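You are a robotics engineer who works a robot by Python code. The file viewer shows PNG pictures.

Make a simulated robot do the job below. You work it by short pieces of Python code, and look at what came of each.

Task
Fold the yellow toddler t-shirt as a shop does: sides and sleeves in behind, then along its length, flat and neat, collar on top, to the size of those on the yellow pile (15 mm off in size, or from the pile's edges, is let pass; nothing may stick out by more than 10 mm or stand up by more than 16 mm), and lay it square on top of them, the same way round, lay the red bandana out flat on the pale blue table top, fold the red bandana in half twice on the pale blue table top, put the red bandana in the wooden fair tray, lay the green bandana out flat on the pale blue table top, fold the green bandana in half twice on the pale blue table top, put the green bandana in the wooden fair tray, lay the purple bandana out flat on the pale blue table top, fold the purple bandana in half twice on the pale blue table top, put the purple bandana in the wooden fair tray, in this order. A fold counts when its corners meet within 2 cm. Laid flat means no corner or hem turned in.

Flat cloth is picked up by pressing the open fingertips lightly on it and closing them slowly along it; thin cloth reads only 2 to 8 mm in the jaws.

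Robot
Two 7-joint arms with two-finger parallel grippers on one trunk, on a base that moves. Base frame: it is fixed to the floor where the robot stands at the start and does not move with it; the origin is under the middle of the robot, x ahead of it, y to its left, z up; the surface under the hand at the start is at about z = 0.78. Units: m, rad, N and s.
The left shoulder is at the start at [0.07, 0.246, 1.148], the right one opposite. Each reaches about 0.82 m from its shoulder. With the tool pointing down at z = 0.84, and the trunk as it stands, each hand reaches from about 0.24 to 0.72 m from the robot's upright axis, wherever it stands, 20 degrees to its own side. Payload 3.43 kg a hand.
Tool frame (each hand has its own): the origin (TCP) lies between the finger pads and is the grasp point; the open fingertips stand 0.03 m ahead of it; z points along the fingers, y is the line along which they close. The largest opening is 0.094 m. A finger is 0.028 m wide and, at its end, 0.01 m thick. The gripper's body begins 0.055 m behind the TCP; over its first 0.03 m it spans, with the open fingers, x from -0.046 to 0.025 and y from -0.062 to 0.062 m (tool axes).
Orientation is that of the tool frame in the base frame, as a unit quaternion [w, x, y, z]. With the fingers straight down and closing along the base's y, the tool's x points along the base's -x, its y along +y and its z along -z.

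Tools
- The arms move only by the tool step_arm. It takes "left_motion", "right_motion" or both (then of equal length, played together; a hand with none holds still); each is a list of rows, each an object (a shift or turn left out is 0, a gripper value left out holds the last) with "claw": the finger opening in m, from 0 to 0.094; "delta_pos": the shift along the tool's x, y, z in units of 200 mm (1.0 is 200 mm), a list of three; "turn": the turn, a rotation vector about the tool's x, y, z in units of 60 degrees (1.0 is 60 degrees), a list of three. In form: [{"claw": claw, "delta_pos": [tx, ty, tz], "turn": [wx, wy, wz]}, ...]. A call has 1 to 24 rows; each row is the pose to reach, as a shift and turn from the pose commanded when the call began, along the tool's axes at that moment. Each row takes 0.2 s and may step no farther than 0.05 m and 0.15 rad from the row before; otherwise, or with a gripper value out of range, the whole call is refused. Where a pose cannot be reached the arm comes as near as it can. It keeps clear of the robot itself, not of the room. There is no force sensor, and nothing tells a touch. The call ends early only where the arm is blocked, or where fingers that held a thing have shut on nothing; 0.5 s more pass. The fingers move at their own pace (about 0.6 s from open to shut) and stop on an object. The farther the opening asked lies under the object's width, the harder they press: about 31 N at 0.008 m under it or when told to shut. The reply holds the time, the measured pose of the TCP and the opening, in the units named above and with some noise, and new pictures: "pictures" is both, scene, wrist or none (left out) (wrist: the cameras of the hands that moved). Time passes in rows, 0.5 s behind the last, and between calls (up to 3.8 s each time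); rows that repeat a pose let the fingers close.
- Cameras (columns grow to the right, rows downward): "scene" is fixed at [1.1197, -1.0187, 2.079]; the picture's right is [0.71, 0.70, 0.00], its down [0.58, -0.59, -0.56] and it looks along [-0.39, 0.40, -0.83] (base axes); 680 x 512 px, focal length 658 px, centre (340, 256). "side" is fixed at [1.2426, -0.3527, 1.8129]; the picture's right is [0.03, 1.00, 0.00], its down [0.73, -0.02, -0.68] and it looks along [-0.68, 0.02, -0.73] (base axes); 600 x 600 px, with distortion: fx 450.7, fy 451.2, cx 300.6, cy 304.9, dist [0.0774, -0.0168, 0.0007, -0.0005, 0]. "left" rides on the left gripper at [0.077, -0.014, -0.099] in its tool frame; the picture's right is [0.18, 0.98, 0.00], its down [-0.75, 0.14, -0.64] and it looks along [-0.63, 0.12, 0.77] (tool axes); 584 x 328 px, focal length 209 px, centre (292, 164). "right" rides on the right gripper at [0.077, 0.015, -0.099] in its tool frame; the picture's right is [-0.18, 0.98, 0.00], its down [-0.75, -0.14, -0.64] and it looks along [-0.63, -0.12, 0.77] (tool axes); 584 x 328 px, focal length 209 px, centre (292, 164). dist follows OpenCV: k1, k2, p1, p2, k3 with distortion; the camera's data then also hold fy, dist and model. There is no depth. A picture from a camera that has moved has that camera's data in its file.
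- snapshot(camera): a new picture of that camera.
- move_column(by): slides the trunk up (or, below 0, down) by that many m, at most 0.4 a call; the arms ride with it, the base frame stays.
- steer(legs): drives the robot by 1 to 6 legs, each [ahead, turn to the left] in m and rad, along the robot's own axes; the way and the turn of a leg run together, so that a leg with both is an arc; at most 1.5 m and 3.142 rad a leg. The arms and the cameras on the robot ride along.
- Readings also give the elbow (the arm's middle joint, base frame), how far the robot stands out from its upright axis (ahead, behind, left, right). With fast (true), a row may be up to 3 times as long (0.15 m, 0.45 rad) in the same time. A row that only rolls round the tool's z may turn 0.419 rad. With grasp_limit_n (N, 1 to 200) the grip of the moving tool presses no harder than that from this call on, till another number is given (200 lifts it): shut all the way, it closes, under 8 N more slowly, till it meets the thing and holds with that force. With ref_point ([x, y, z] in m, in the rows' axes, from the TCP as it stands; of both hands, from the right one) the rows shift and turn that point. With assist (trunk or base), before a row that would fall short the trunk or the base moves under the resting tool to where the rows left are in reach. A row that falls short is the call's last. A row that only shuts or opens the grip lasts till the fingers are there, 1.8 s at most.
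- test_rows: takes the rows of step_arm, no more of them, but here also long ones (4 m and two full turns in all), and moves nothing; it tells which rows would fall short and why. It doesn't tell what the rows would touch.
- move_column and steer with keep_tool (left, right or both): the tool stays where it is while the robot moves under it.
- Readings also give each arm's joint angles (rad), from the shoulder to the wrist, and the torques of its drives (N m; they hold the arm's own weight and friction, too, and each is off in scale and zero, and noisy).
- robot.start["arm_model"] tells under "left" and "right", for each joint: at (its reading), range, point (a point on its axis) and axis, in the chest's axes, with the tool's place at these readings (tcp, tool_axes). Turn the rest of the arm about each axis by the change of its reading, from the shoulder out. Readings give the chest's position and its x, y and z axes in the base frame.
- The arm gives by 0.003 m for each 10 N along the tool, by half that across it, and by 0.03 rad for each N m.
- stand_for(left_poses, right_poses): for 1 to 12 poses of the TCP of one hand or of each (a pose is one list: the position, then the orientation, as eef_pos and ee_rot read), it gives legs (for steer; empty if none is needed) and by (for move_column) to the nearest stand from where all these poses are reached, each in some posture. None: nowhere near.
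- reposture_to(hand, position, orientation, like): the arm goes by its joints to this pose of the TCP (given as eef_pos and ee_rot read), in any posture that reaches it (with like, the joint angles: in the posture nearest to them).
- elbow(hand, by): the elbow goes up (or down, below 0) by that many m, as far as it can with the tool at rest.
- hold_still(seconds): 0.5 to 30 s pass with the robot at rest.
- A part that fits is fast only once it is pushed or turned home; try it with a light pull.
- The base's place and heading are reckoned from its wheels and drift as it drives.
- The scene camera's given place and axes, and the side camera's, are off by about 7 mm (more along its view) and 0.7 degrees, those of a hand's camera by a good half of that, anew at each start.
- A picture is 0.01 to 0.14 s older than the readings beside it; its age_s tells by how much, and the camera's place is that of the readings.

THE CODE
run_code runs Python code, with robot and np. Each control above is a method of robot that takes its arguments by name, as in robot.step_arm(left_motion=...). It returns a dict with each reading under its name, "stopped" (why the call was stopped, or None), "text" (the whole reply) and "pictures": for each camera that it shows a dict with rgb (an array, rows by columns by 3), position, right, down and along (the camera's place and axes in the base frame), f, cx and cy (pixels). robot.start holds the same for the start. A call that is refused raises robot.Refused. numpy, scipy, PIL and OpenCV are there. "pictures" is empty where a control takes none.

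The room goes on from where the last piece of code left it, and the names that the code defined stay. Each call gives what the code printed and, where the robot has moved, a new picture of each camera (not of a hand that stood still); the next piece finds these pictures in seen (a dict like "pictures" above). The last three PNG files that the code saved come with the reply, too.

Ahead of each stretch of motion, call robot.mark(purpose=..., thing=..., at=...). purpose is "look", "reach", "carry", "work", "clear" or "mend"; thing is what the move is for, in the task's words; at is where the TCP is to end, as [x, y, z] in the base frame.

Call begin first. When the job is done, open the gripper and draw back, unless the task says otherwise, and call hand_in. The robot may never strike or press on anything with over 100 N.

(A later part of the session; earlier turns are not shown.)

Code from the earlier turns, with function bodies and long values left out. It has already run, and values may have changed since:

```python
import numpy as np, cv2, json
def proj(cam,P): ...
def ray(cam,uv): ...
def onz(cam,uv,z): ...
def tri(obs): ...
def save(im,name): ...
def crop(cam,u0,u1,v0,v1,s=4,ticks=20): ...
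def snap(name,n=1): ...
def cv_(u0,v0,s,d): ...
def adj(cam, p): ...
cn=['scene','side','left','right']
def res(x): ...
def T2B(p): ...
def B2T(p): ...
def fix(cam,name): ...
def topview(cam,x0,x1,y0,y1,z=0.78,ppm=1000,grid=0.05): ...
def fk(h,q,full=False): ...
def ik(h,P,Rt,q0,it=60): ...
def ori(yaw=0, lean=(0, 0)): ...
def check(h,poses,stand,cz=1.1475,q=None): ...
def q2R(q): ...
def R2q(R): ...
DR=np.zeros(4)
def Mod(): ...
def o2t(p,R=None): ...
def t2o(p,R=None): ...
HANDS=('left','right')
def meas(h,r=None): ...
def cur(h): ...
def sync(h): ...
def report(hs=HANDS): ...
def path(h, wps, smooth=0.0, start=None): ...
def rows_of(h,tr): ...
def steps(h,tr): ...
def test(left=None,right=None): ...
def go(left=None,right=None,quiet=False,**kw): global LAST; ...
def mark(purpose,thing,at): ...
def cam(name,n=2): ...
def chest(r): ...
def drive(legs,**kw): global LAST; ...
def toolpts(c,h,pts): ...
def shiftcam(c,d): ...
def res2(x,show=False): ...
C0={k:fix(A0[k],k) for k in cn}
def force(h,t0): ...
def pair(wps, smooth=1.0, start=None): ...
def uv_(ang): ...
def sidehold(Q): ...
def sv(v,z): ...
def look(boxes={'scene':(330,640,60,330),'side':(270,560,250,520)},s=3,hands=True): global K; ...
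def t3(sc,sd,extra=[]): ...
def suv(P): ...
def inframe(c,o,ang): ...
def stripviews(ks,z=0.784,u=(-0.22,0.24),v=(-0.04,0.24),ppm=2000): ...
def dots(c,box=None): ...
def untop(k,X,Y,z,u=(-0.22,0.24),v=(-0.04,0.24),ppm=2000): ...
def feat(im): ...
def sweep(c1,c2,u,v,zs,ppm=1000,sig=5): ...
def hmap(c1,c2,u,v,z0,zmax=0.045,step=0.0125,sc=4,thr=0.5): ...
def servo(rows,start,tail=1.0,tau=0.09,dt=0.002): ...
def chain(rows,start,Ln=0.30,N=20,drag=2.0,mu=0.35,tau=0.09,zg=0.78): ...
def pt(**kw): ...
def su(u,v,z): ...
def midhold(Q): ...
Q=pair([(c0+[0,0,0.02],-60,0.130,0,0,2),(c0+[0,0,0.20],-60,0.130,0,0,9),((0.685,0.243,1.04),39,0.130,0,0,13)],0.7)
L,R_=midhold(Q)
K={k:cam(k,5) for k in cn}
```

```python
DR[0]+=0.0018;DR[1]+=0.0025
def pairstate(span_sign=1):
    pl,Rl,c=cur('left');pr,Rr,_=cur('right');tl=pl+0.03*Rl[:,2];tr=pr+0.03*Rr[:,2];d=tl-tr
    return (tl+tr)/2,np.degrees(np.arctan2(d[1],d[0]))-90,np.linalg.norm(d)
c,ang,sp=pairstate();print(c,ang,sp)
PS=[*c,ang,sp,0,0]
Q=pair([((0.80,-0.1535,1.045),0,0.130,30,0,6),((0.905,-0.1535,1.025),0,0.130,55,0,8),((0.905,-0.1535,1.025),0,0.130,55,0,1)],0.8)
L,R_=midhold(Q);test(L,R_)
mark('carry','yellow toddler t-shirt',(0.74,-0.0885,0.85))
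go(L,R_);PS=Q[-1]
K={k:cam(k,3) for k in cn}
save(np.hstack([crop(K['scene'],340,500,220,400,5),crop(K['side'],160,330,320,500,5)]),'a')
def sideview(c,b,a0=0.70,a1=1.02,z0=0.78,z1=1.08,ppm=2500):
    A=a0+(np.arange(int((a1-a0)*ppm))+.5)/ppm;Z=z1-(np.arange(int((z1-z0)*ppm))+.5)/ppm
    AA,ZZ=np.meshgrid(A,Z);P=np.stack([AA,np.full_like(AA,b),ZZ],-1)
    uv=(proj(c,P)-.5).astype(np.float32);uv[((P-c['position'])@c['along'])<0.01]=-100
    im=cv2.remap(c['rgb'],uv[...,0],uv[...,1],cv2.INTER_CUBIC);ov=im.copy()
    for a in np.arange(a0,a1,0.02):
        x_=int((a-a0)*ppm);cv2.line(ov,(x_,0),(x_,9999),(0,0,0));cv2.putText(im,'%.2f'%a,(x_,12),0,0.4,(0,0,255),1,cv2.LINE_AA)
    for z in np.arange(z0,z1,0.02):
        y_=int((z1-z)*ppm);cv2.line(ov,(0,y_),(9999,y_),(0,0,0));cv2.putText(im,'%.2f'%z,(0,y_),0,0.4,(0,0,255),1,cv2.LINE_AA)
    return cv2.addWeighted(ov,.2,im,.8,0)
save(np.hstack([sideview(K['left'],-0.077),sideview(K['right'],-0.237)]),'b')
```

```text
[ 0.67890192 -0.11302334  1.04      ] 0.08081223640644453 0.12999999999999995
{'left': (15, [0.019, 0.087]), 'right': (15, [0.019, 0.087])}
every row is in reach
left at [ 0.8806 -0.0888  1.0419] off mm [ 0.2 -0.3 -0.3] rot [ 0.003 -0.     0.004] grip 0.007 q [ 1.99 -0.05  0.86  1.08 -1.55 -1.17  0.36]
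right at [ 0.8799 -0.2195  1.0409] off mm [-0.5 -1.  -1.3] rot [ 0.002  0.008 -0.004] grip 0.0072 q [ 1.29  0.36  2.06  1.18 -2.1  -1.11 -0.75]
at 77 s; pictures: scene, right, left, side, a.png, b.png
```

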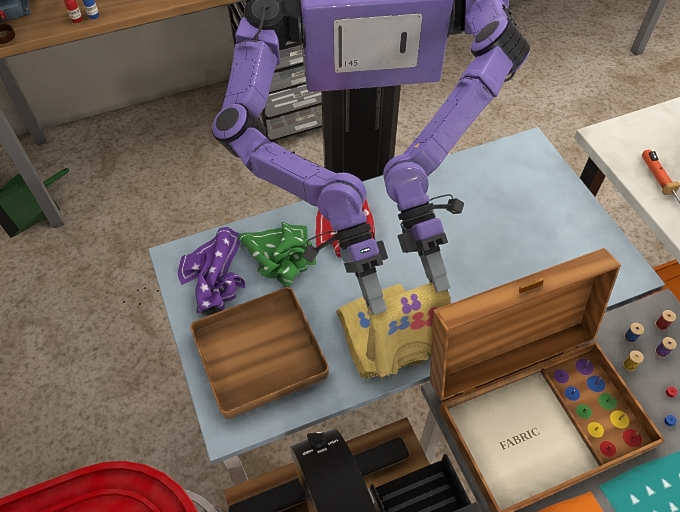

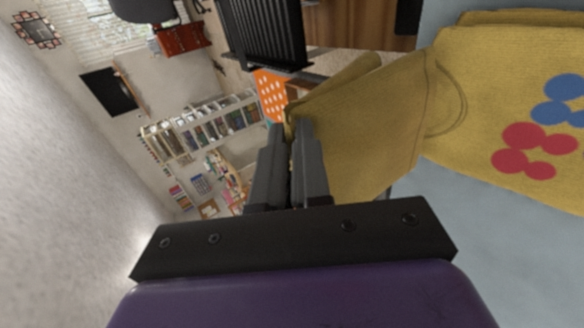

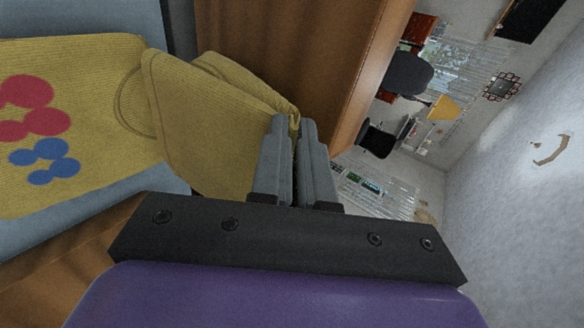

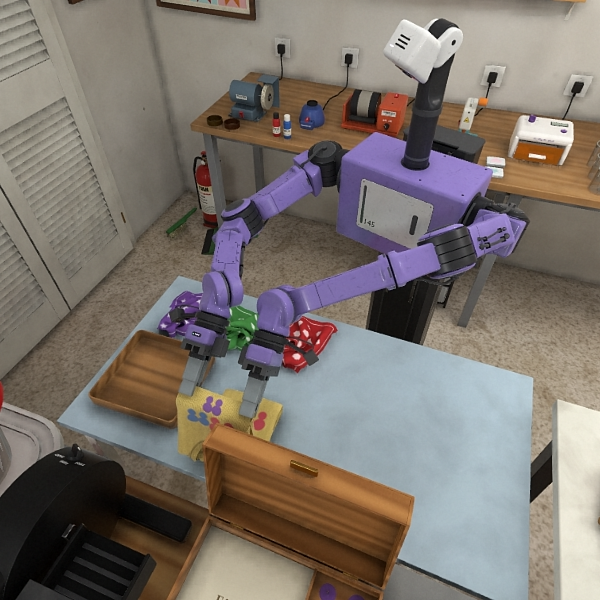

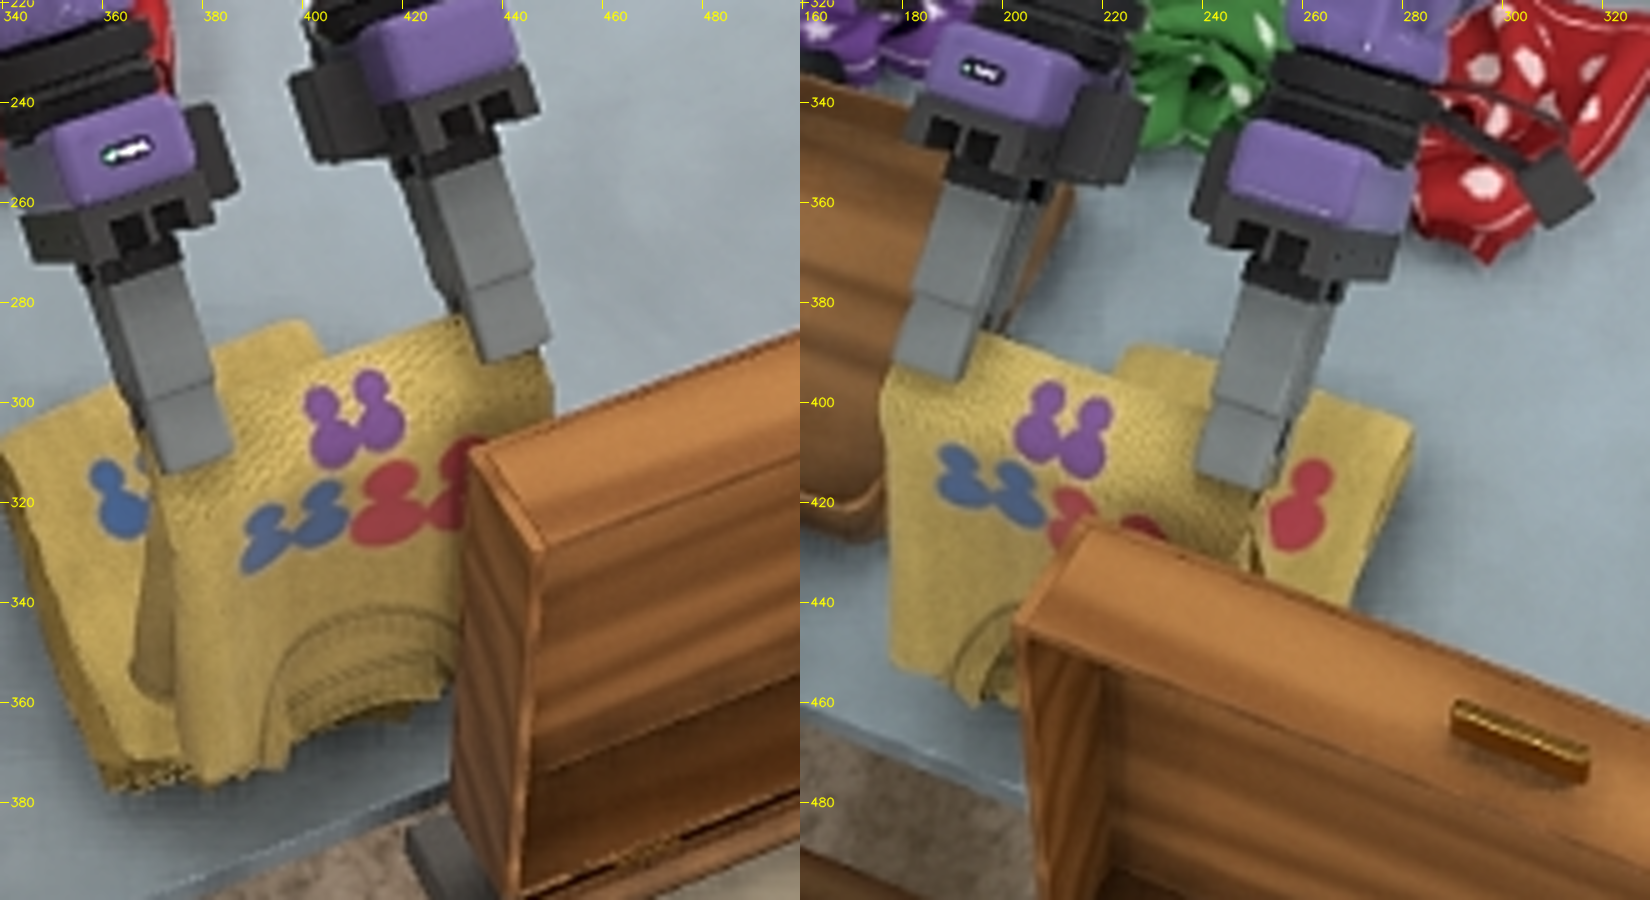

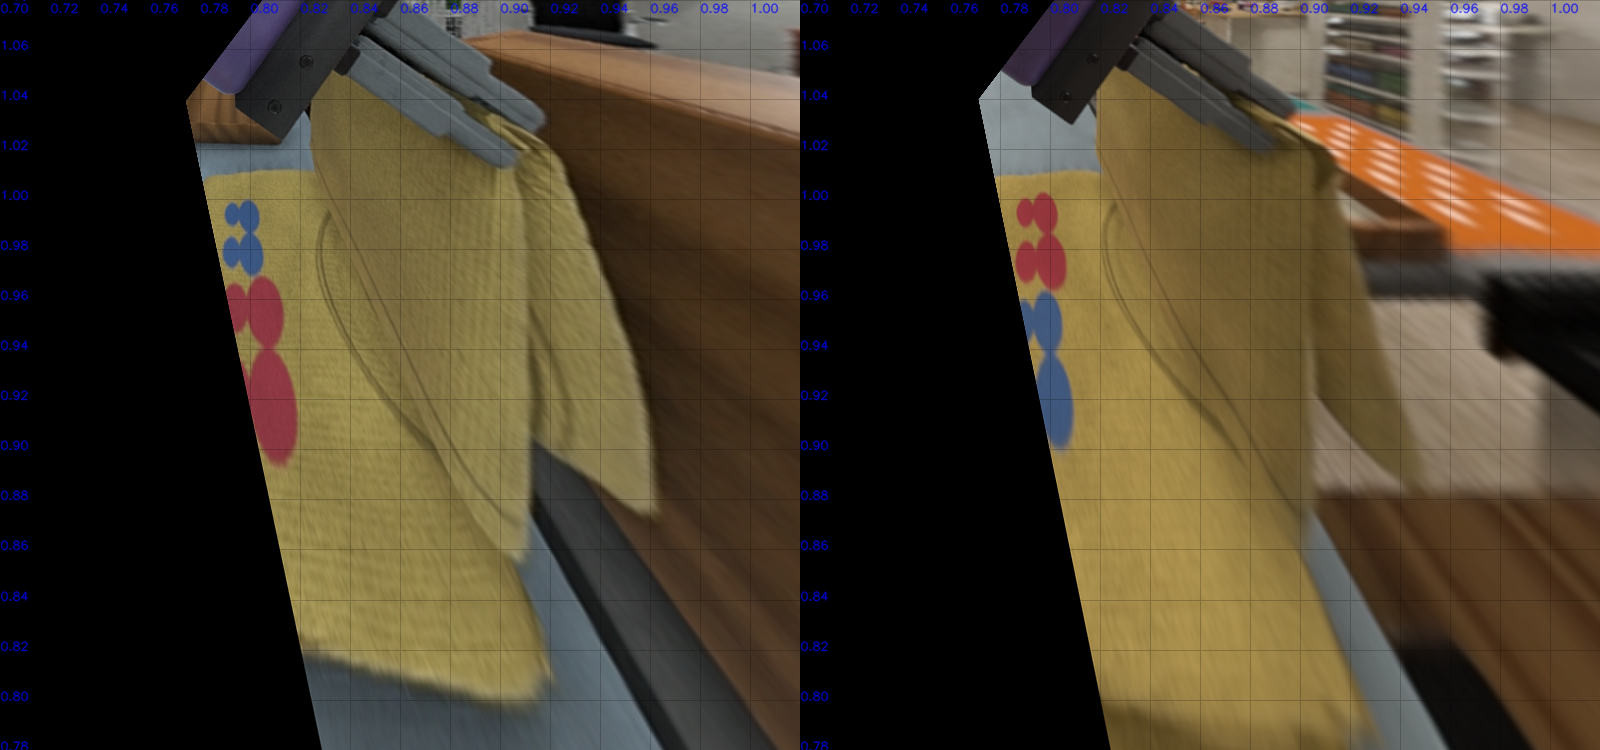

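```python
def arc(th,r): return (0.918-r*np.sin(np.radians(th)),-0.1535,0.812+r*np.cos(np.radians(th)))
Q=pair([((0.921,-0.1535,0.992),0,0.130,55,0,4),((0.912,-0.1535,0.976),0,0.130,55,0,2),(arc(15,0.158),0,0.130,55,0,3),(arc(30,0.154),0,0.130,55,0,3),(arc(45,0.151),0,0.130,55,0,3),(arc(45,0.151),0,0.130,55,0,1)],0.7)
L,R_=midhold(Q)
go(L,R_);PS=Q[-1]
K={k:cam(k,3) for k in cn}
save(np.hstack([crop(K['scene'],310,470,220,400,5),crop(K['side'],160,330,320,500,5)]),'a')
save(np.hstack([sideview(K['left'],-0.077,z1=0.98),sideview(K['right'],-0.237,z1=0.98)]),'b')
```

```text
left at [ 0.7869 -0.0886  0.9365] off mm [ 0.3 -0.1  0.5] rot [ 0.004 -0.002  0.006] grip 0.007 q [ 1.98 -0.1   0.76  1.42 -1.7  -1.26  0.86]
right at [ 0.7853 -0.2187  0.9354] off mm [-1.3 -0.2 -0.6] rot [ 0.001  0.004 -0.007] grip 0.0072 q [ 0.98  0.64  2.03  1.65 -2.35 -1.08 -0.49]
at 81 s; pictures: scene, right, left, side, a.png, b.png
```

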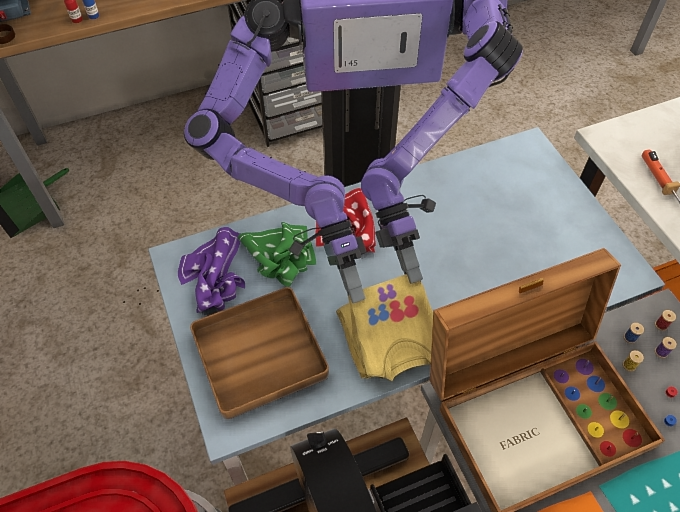

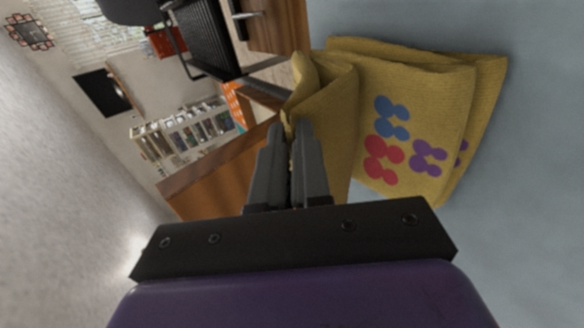

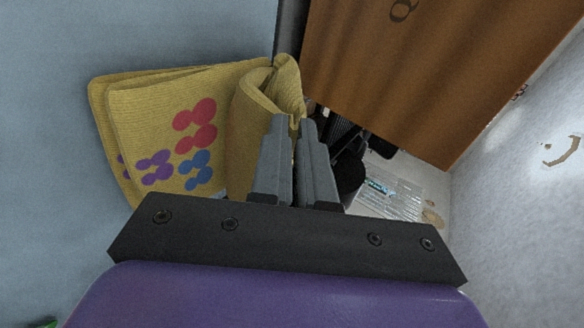

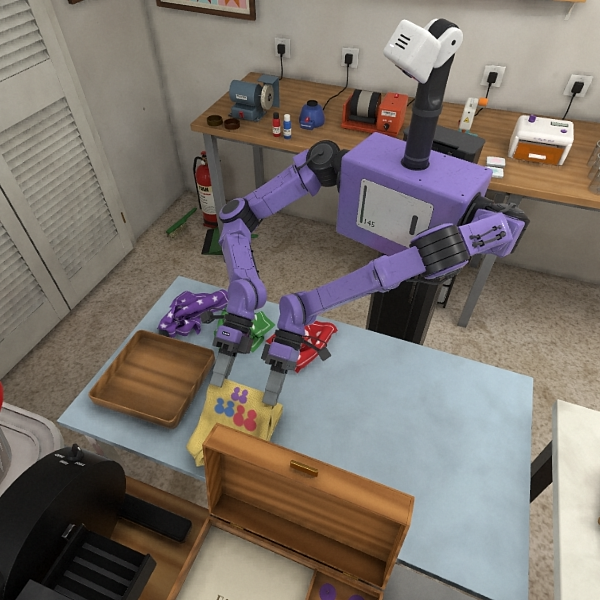

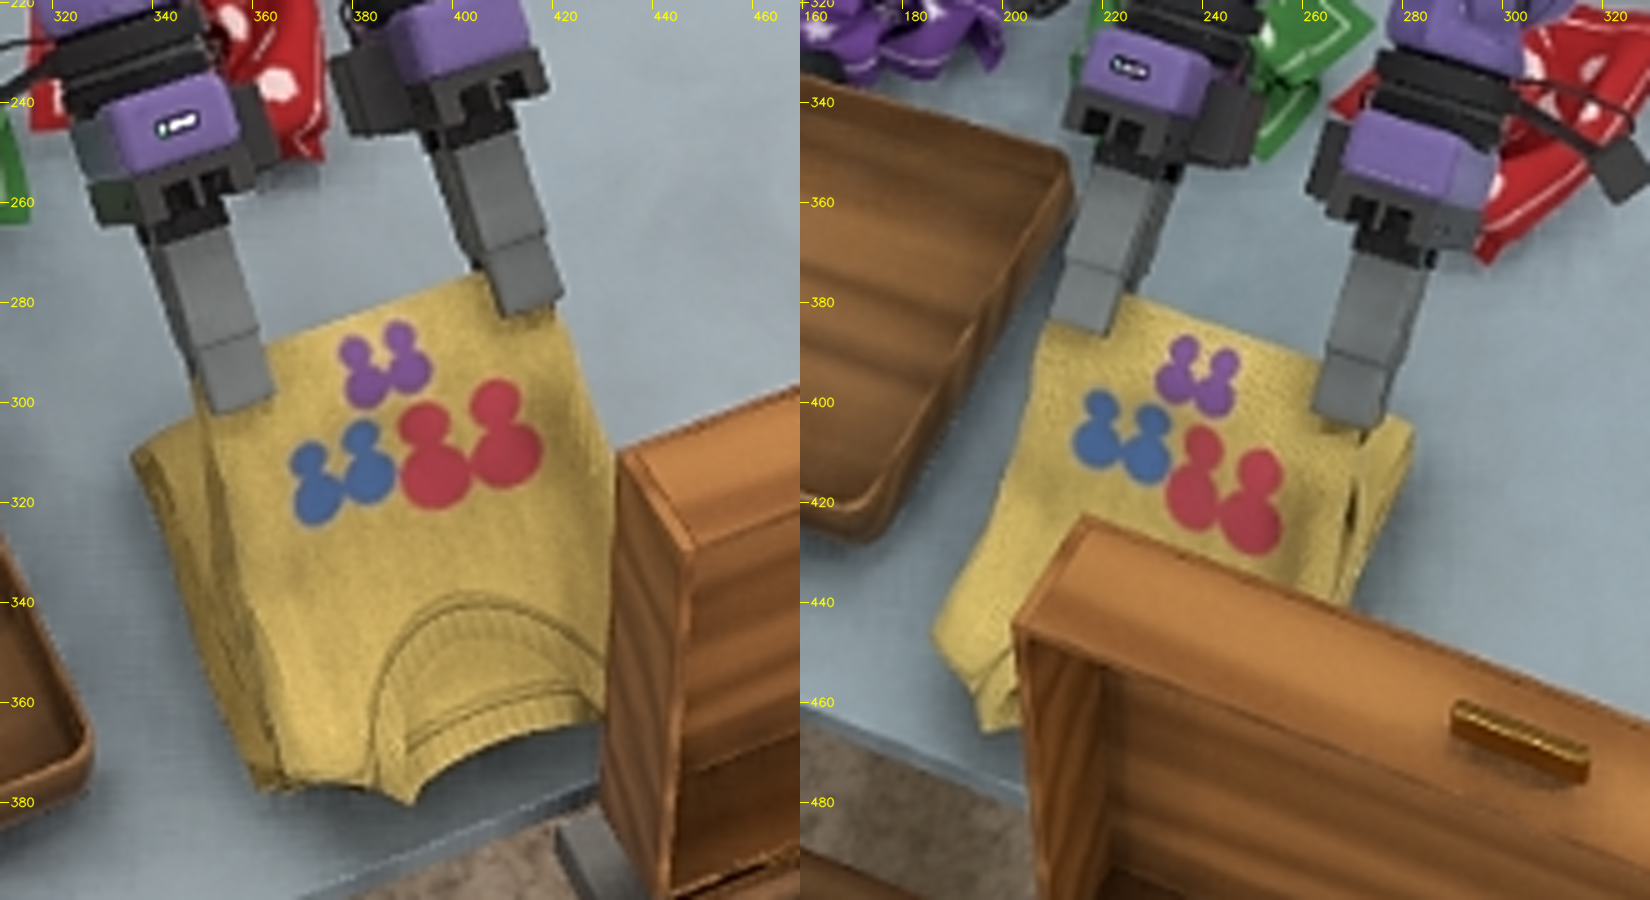

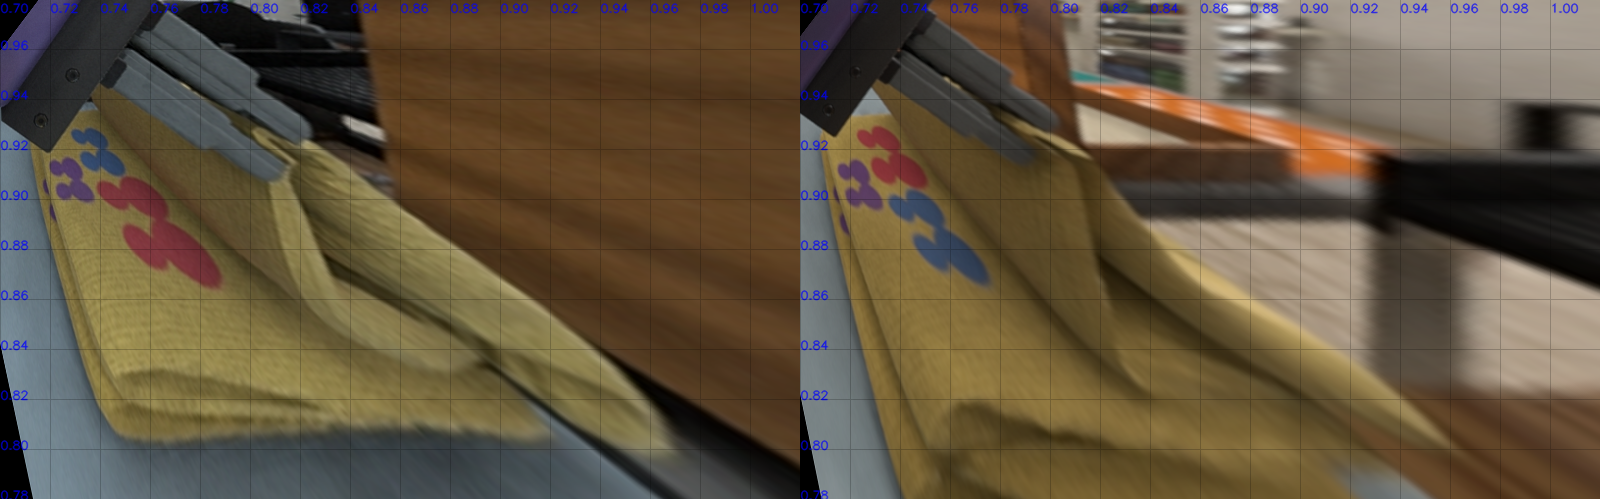

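```python
K={k:cam(k,6) for k in cn}
save(np.hstack([crop(K['left'],210,330,40,140,7,10),crop(K['right'],270,390,25,125,7,10)]),'a')
save(np.hstack([topview(K[k],0.72,0.98,-0.28,-0.04,0.818,2400,0.02) for k in ('left','right','scene')]),'b')
```

```text
at 81 s; pictures: a.png, b.png
```

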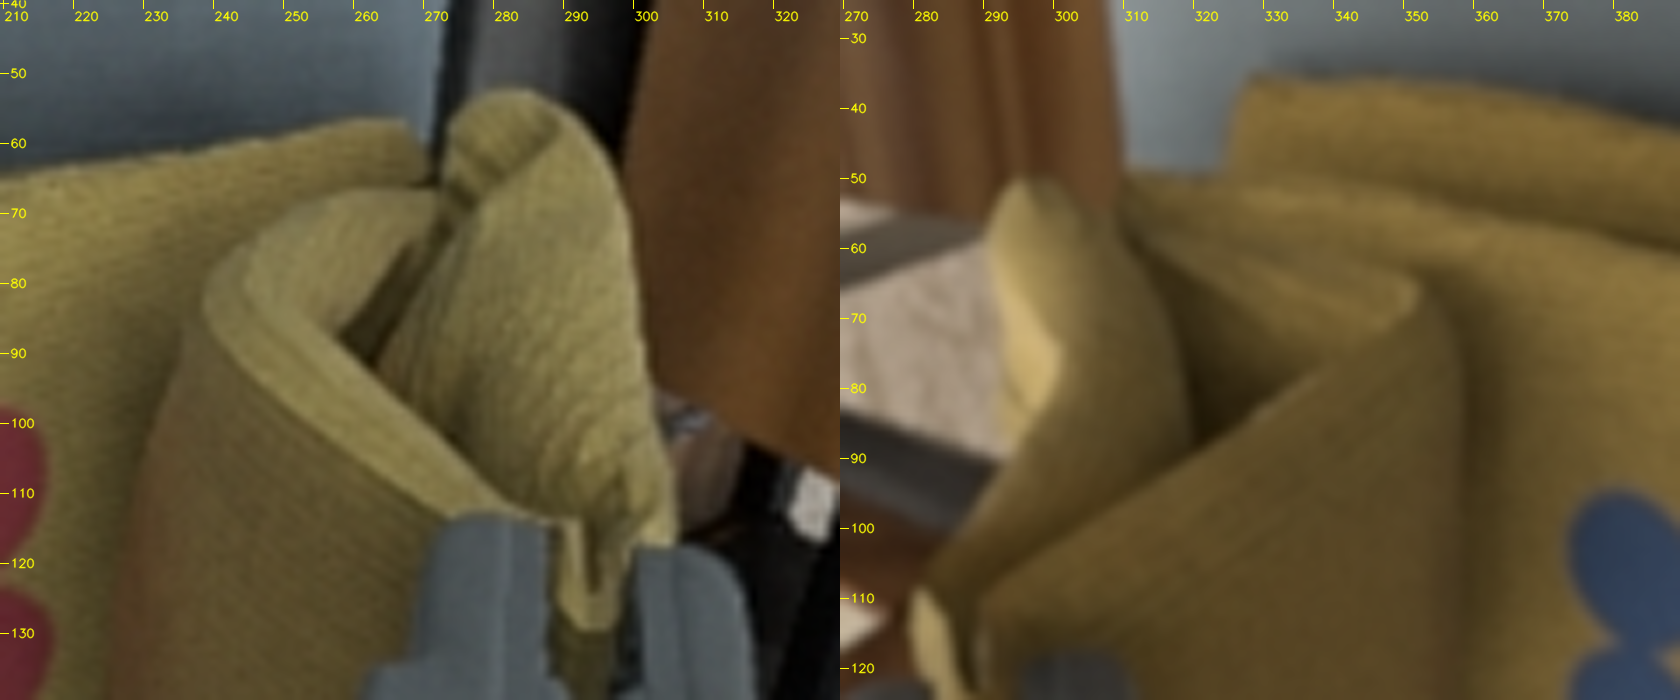

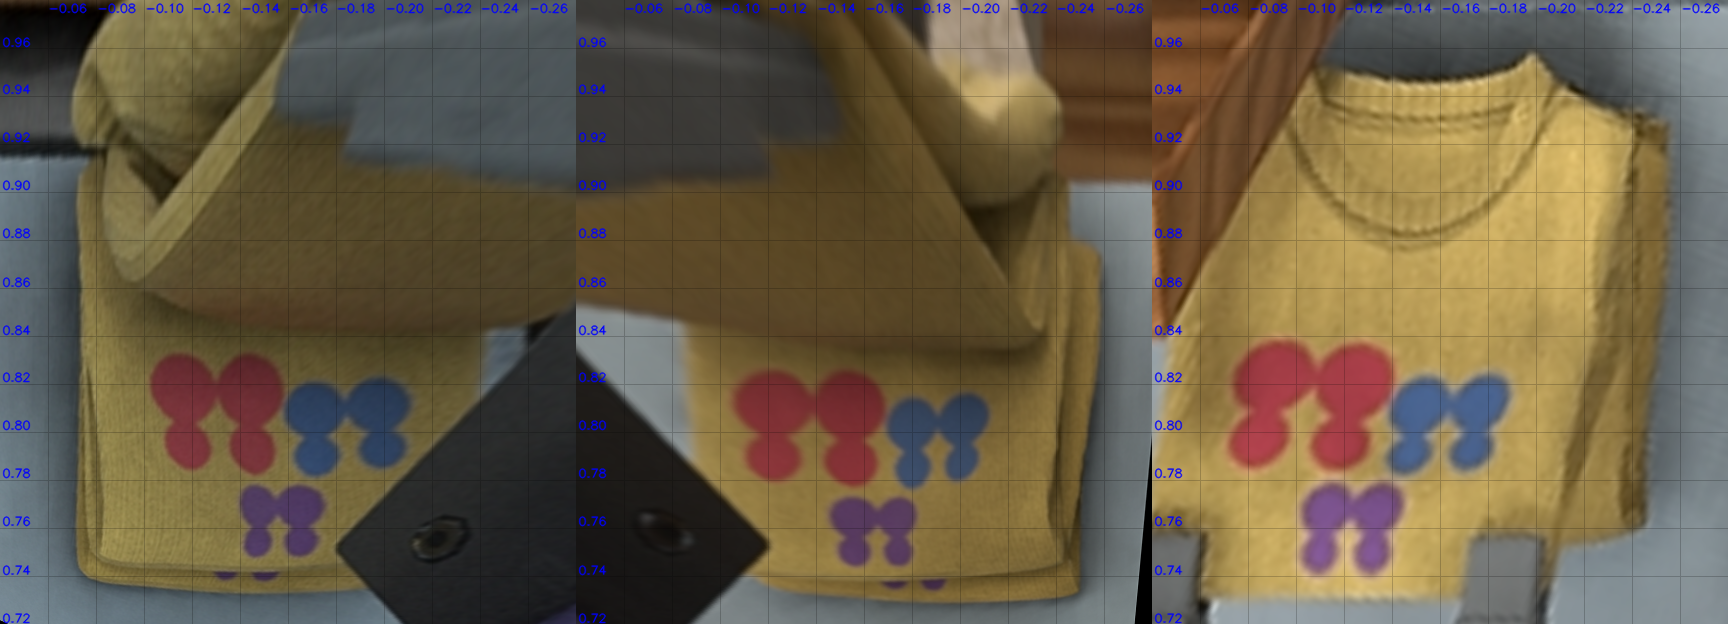

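```python
B0=-0.1535
Q=pair([((0.784,B0,0.892),0,0.130,55,0,3),((0.766,B0,0.862),0,0.130,56,0,4),((0.757,B0,0.835),0,0.130,58,0,5),((0.757,B0,0.835),0,0.130,58,0,1)],0.7)
L,R_=midhold(Q);test(L,R_)
go(L,R_);PS=Q[-1]
K={k:cam(k,5) for k in cn}
save(np.hstack([crop(K['scene'],310,470,240,400,5),crop(K['side'],160,330,340,500,5)]),'a')
save(np.hstack([sideview(K['left'],-0.077,z0=0.76,z1=0.90),sideview(K['right'],-0.237,z0=0.76,z1=0.90)]),'b')
save(hmap(K['scene'],K['side'],(0.72,0.96),(-0.27,-0.05),0.815),'c')
```

```text
{'left': (13, [0.013, 0.007]), 'right': (13, [0.013, 0.007])}
every row is in reach
left at [ 0.7315 -0.0884  0.8515] off mm [-0.1  0.1  0.6] rot [0.002 0.005 0.005] grip 0.007 q [ 1.8  -0.19  0.72  1.46 -1.83 -1.43  1.16]
right at [ 0.7296 -0.2184  0.8513] off mm [-2.   0.1  0.4] rot [ 0.005  0.005 -0.007] grip 0.0072 q [ 0.75  0.75  2.    1.77 -2.72 -0.91 -0.32]
at 84 s; pictures: scene, right, left, side, a.png, b.png, c.png
```

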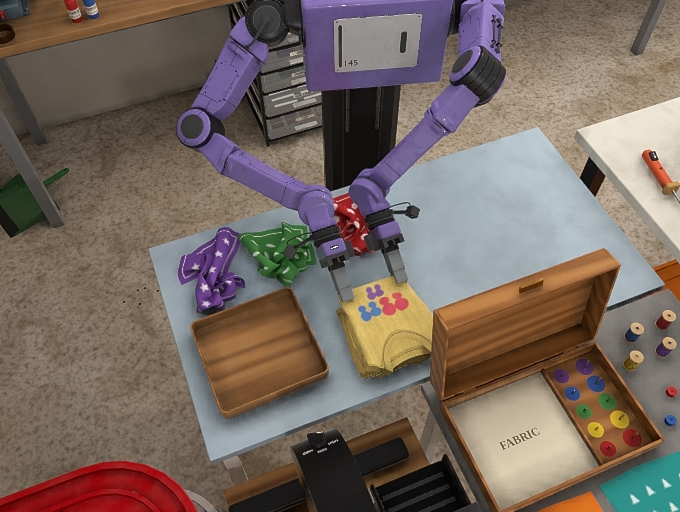

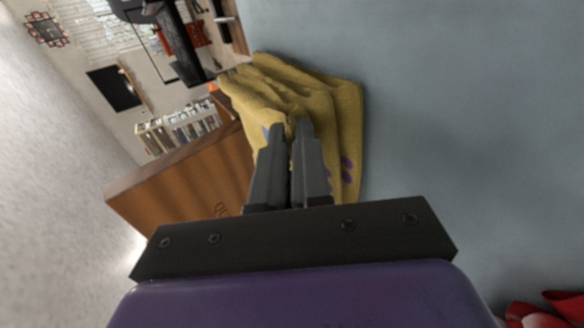

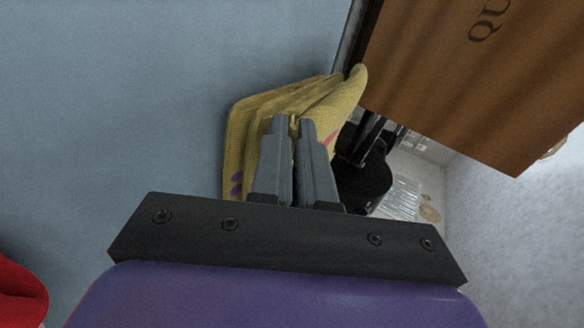

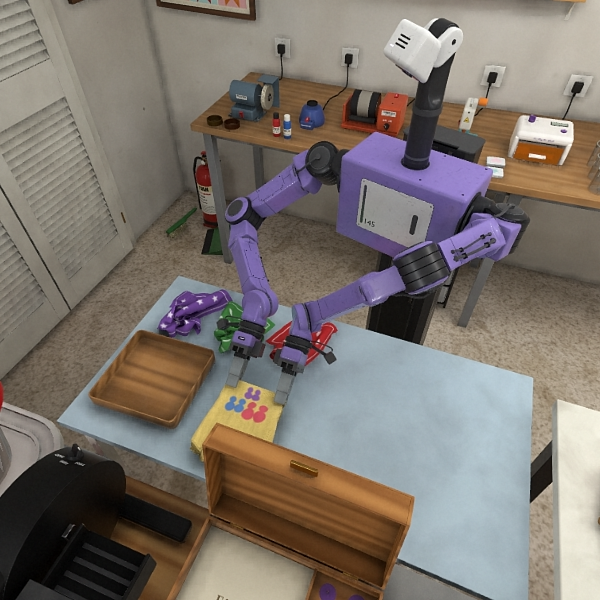

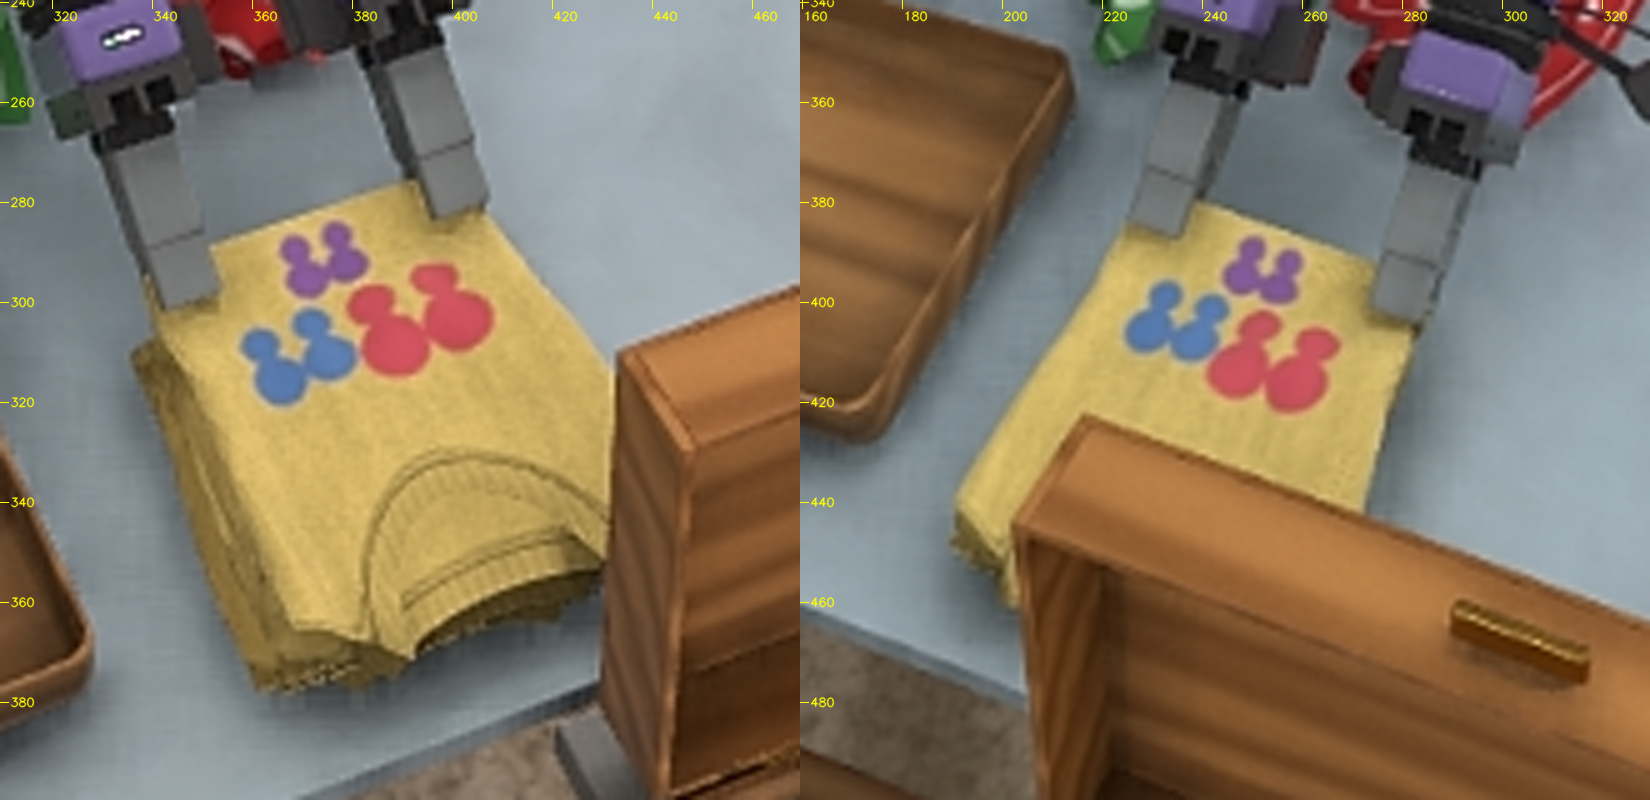

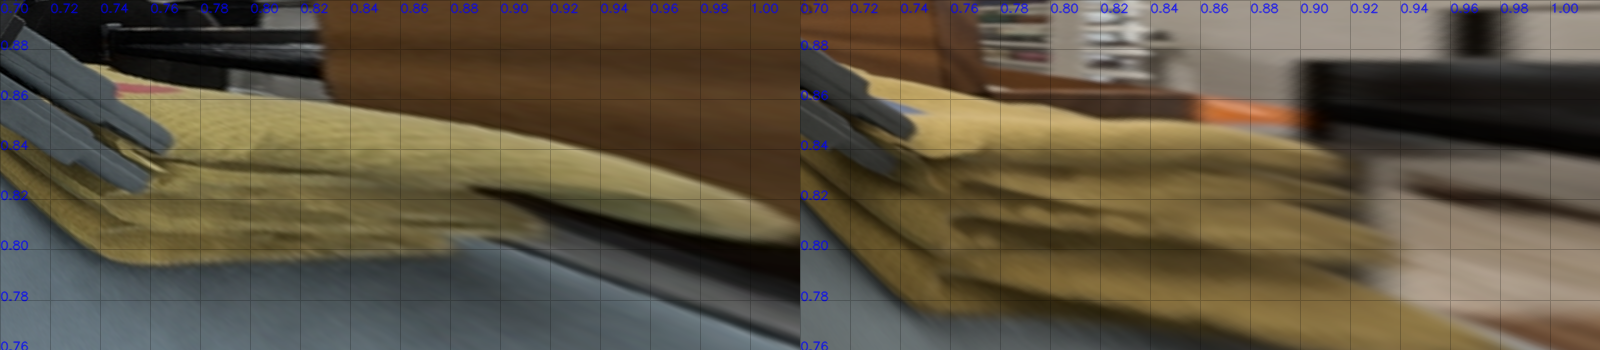

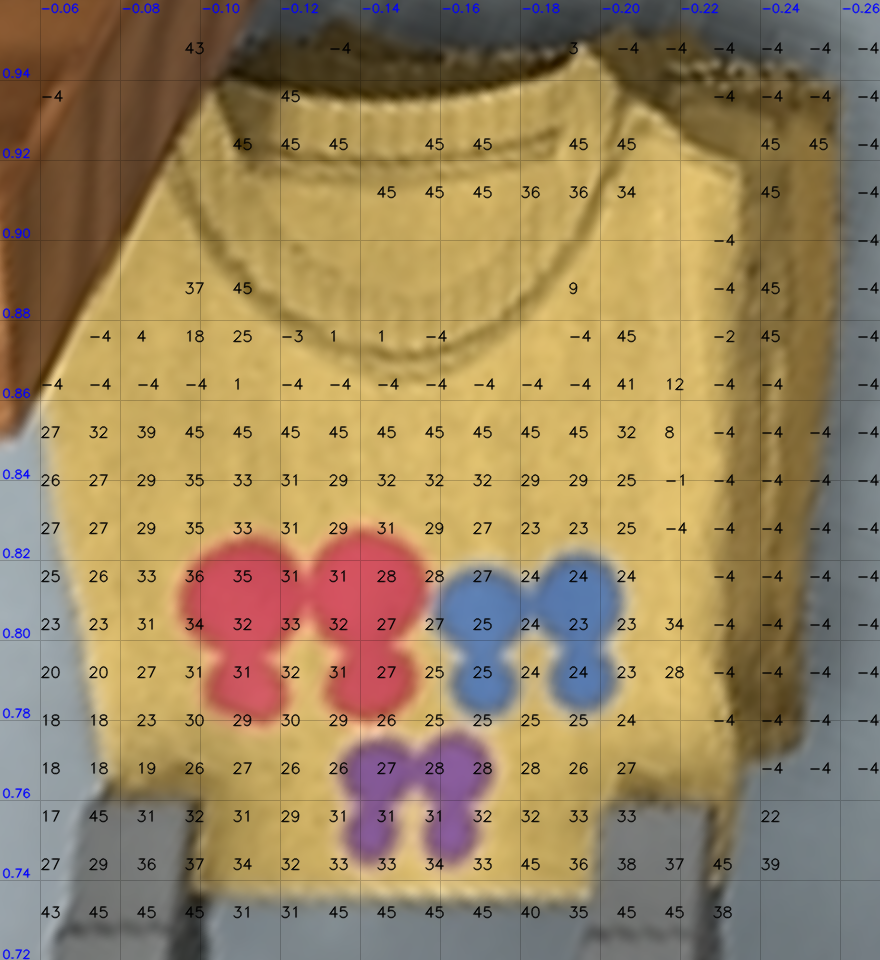

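```python
def ona(c,uv,a):
    r=ray(c,np.array(uv,float));return c['position']+r*(a-c['position'][0])/r[0]
save(np.hstack([crop(K['left'],215,385,50,170,5,10),crop(K['right'],205,375,40,160,5,10)]),'a')
save(np.hstack([topview(K[k],0.72,0.96,-0.28,-0.03,0.832,2500,0.02) for k in ('scene','side')]),'b')
for a in(0.90,0.915,0.93):print(np.round(ona(K['left'],(361,63),a),4),np.round(ona(K['right'],(217,77),a),4))
```

```text
[ 0.9    -0.0563  0.8331] [ 0.9    -0.239   0.8418]
[ 0.915  -0.0588  0.8297] [ 0.915  -0.2358  0.8391]
[ 0.93   -0.0614  0.8262] [ 0.93   -0.2326  0.8363]
at 84 s; pictures: a.png, b.png
```

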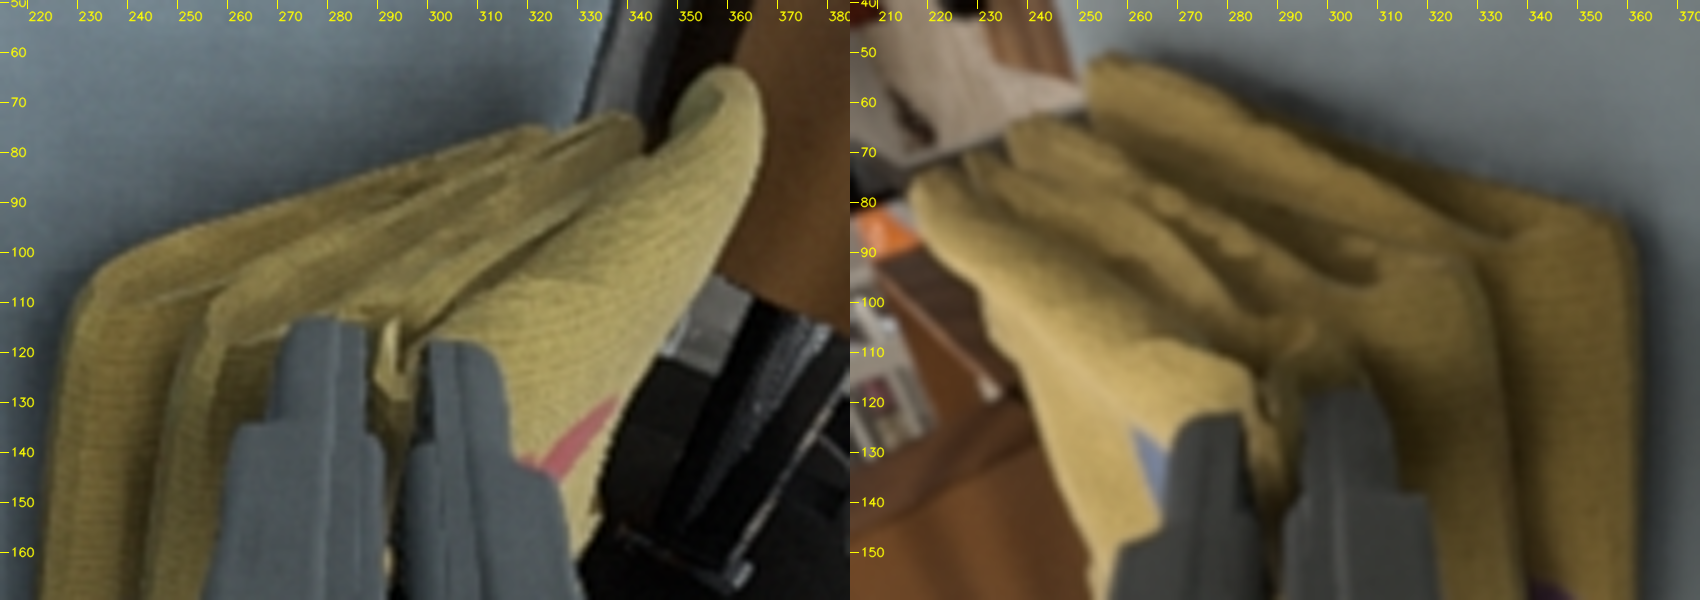

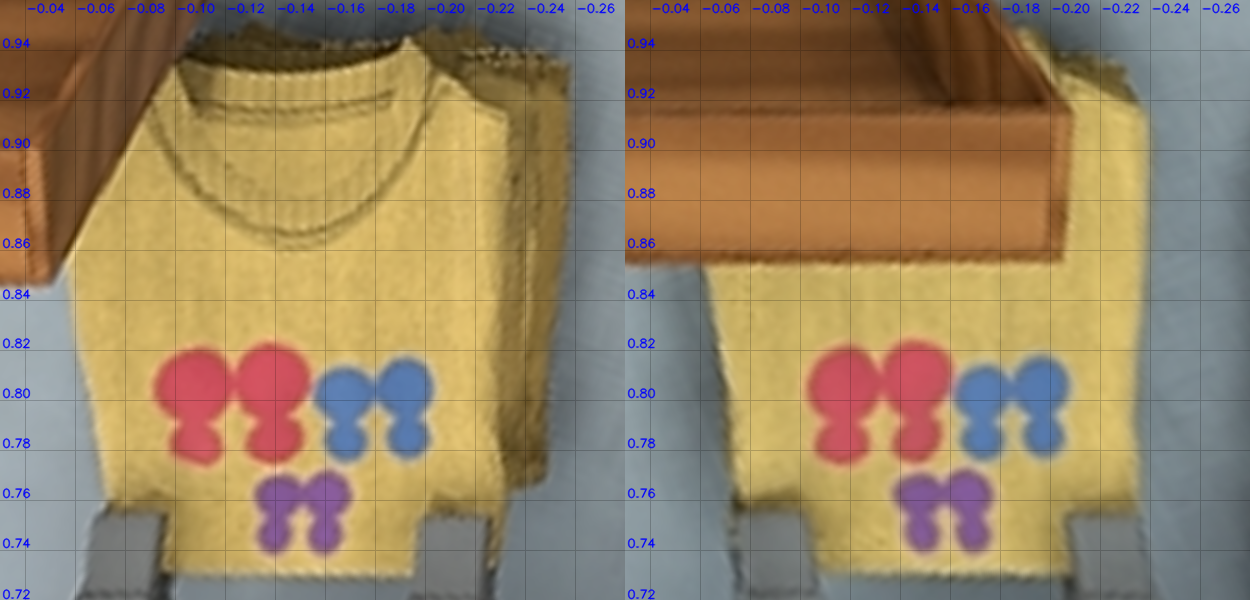

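```python
Q=pair([((0.757,B0-0.003,0.838),-1.2,0.130,58,0,2),((0.757,B0-0.006,0.835),-2.2,0.130,58,0,3),((0.757,B0-0.006,0.835),-2.2,0.130,58,0,1)],0)
L,R_=midhold(Q)
go(L,R_);PS=Q[-1]
K={k:cam(k,6) for k in cn}
save(np.hstack([crop(K['left'],215,385,50,170,5,10),crop(K['right'],205,375,40,160,5,10)]),'a')
save(np.hstack([topview(K[k],0.72,0.96,-0.28,-0.03,0.838,2500,0.02) for k in ('scene','side')]+[topview(C0['scene'],0.72,0.96,-0.28,-0.03,0.813,2500,0.02)]),'b')
```

```text
left at [ 0.7342 -0.0929  0.8509] off mm [0.2 0.7 0. ] rot [0. 0. 0.] grip 0.007 q [ 1.8  -0.18  0.71  1.47 -1.88 -1.39  1.14]
right at [ 0.7272 -0.2231  0.851 ] off mm [-1.9  0.4  0.1] rot [ 0.007  0.008 -0.002] grip 0.0072 q [ 0.74  0.75  2.01  1.78 -2.73 -0.95 -0.28]
at 85 s; pictures: scene, right, left, side, a.png, b.png
```

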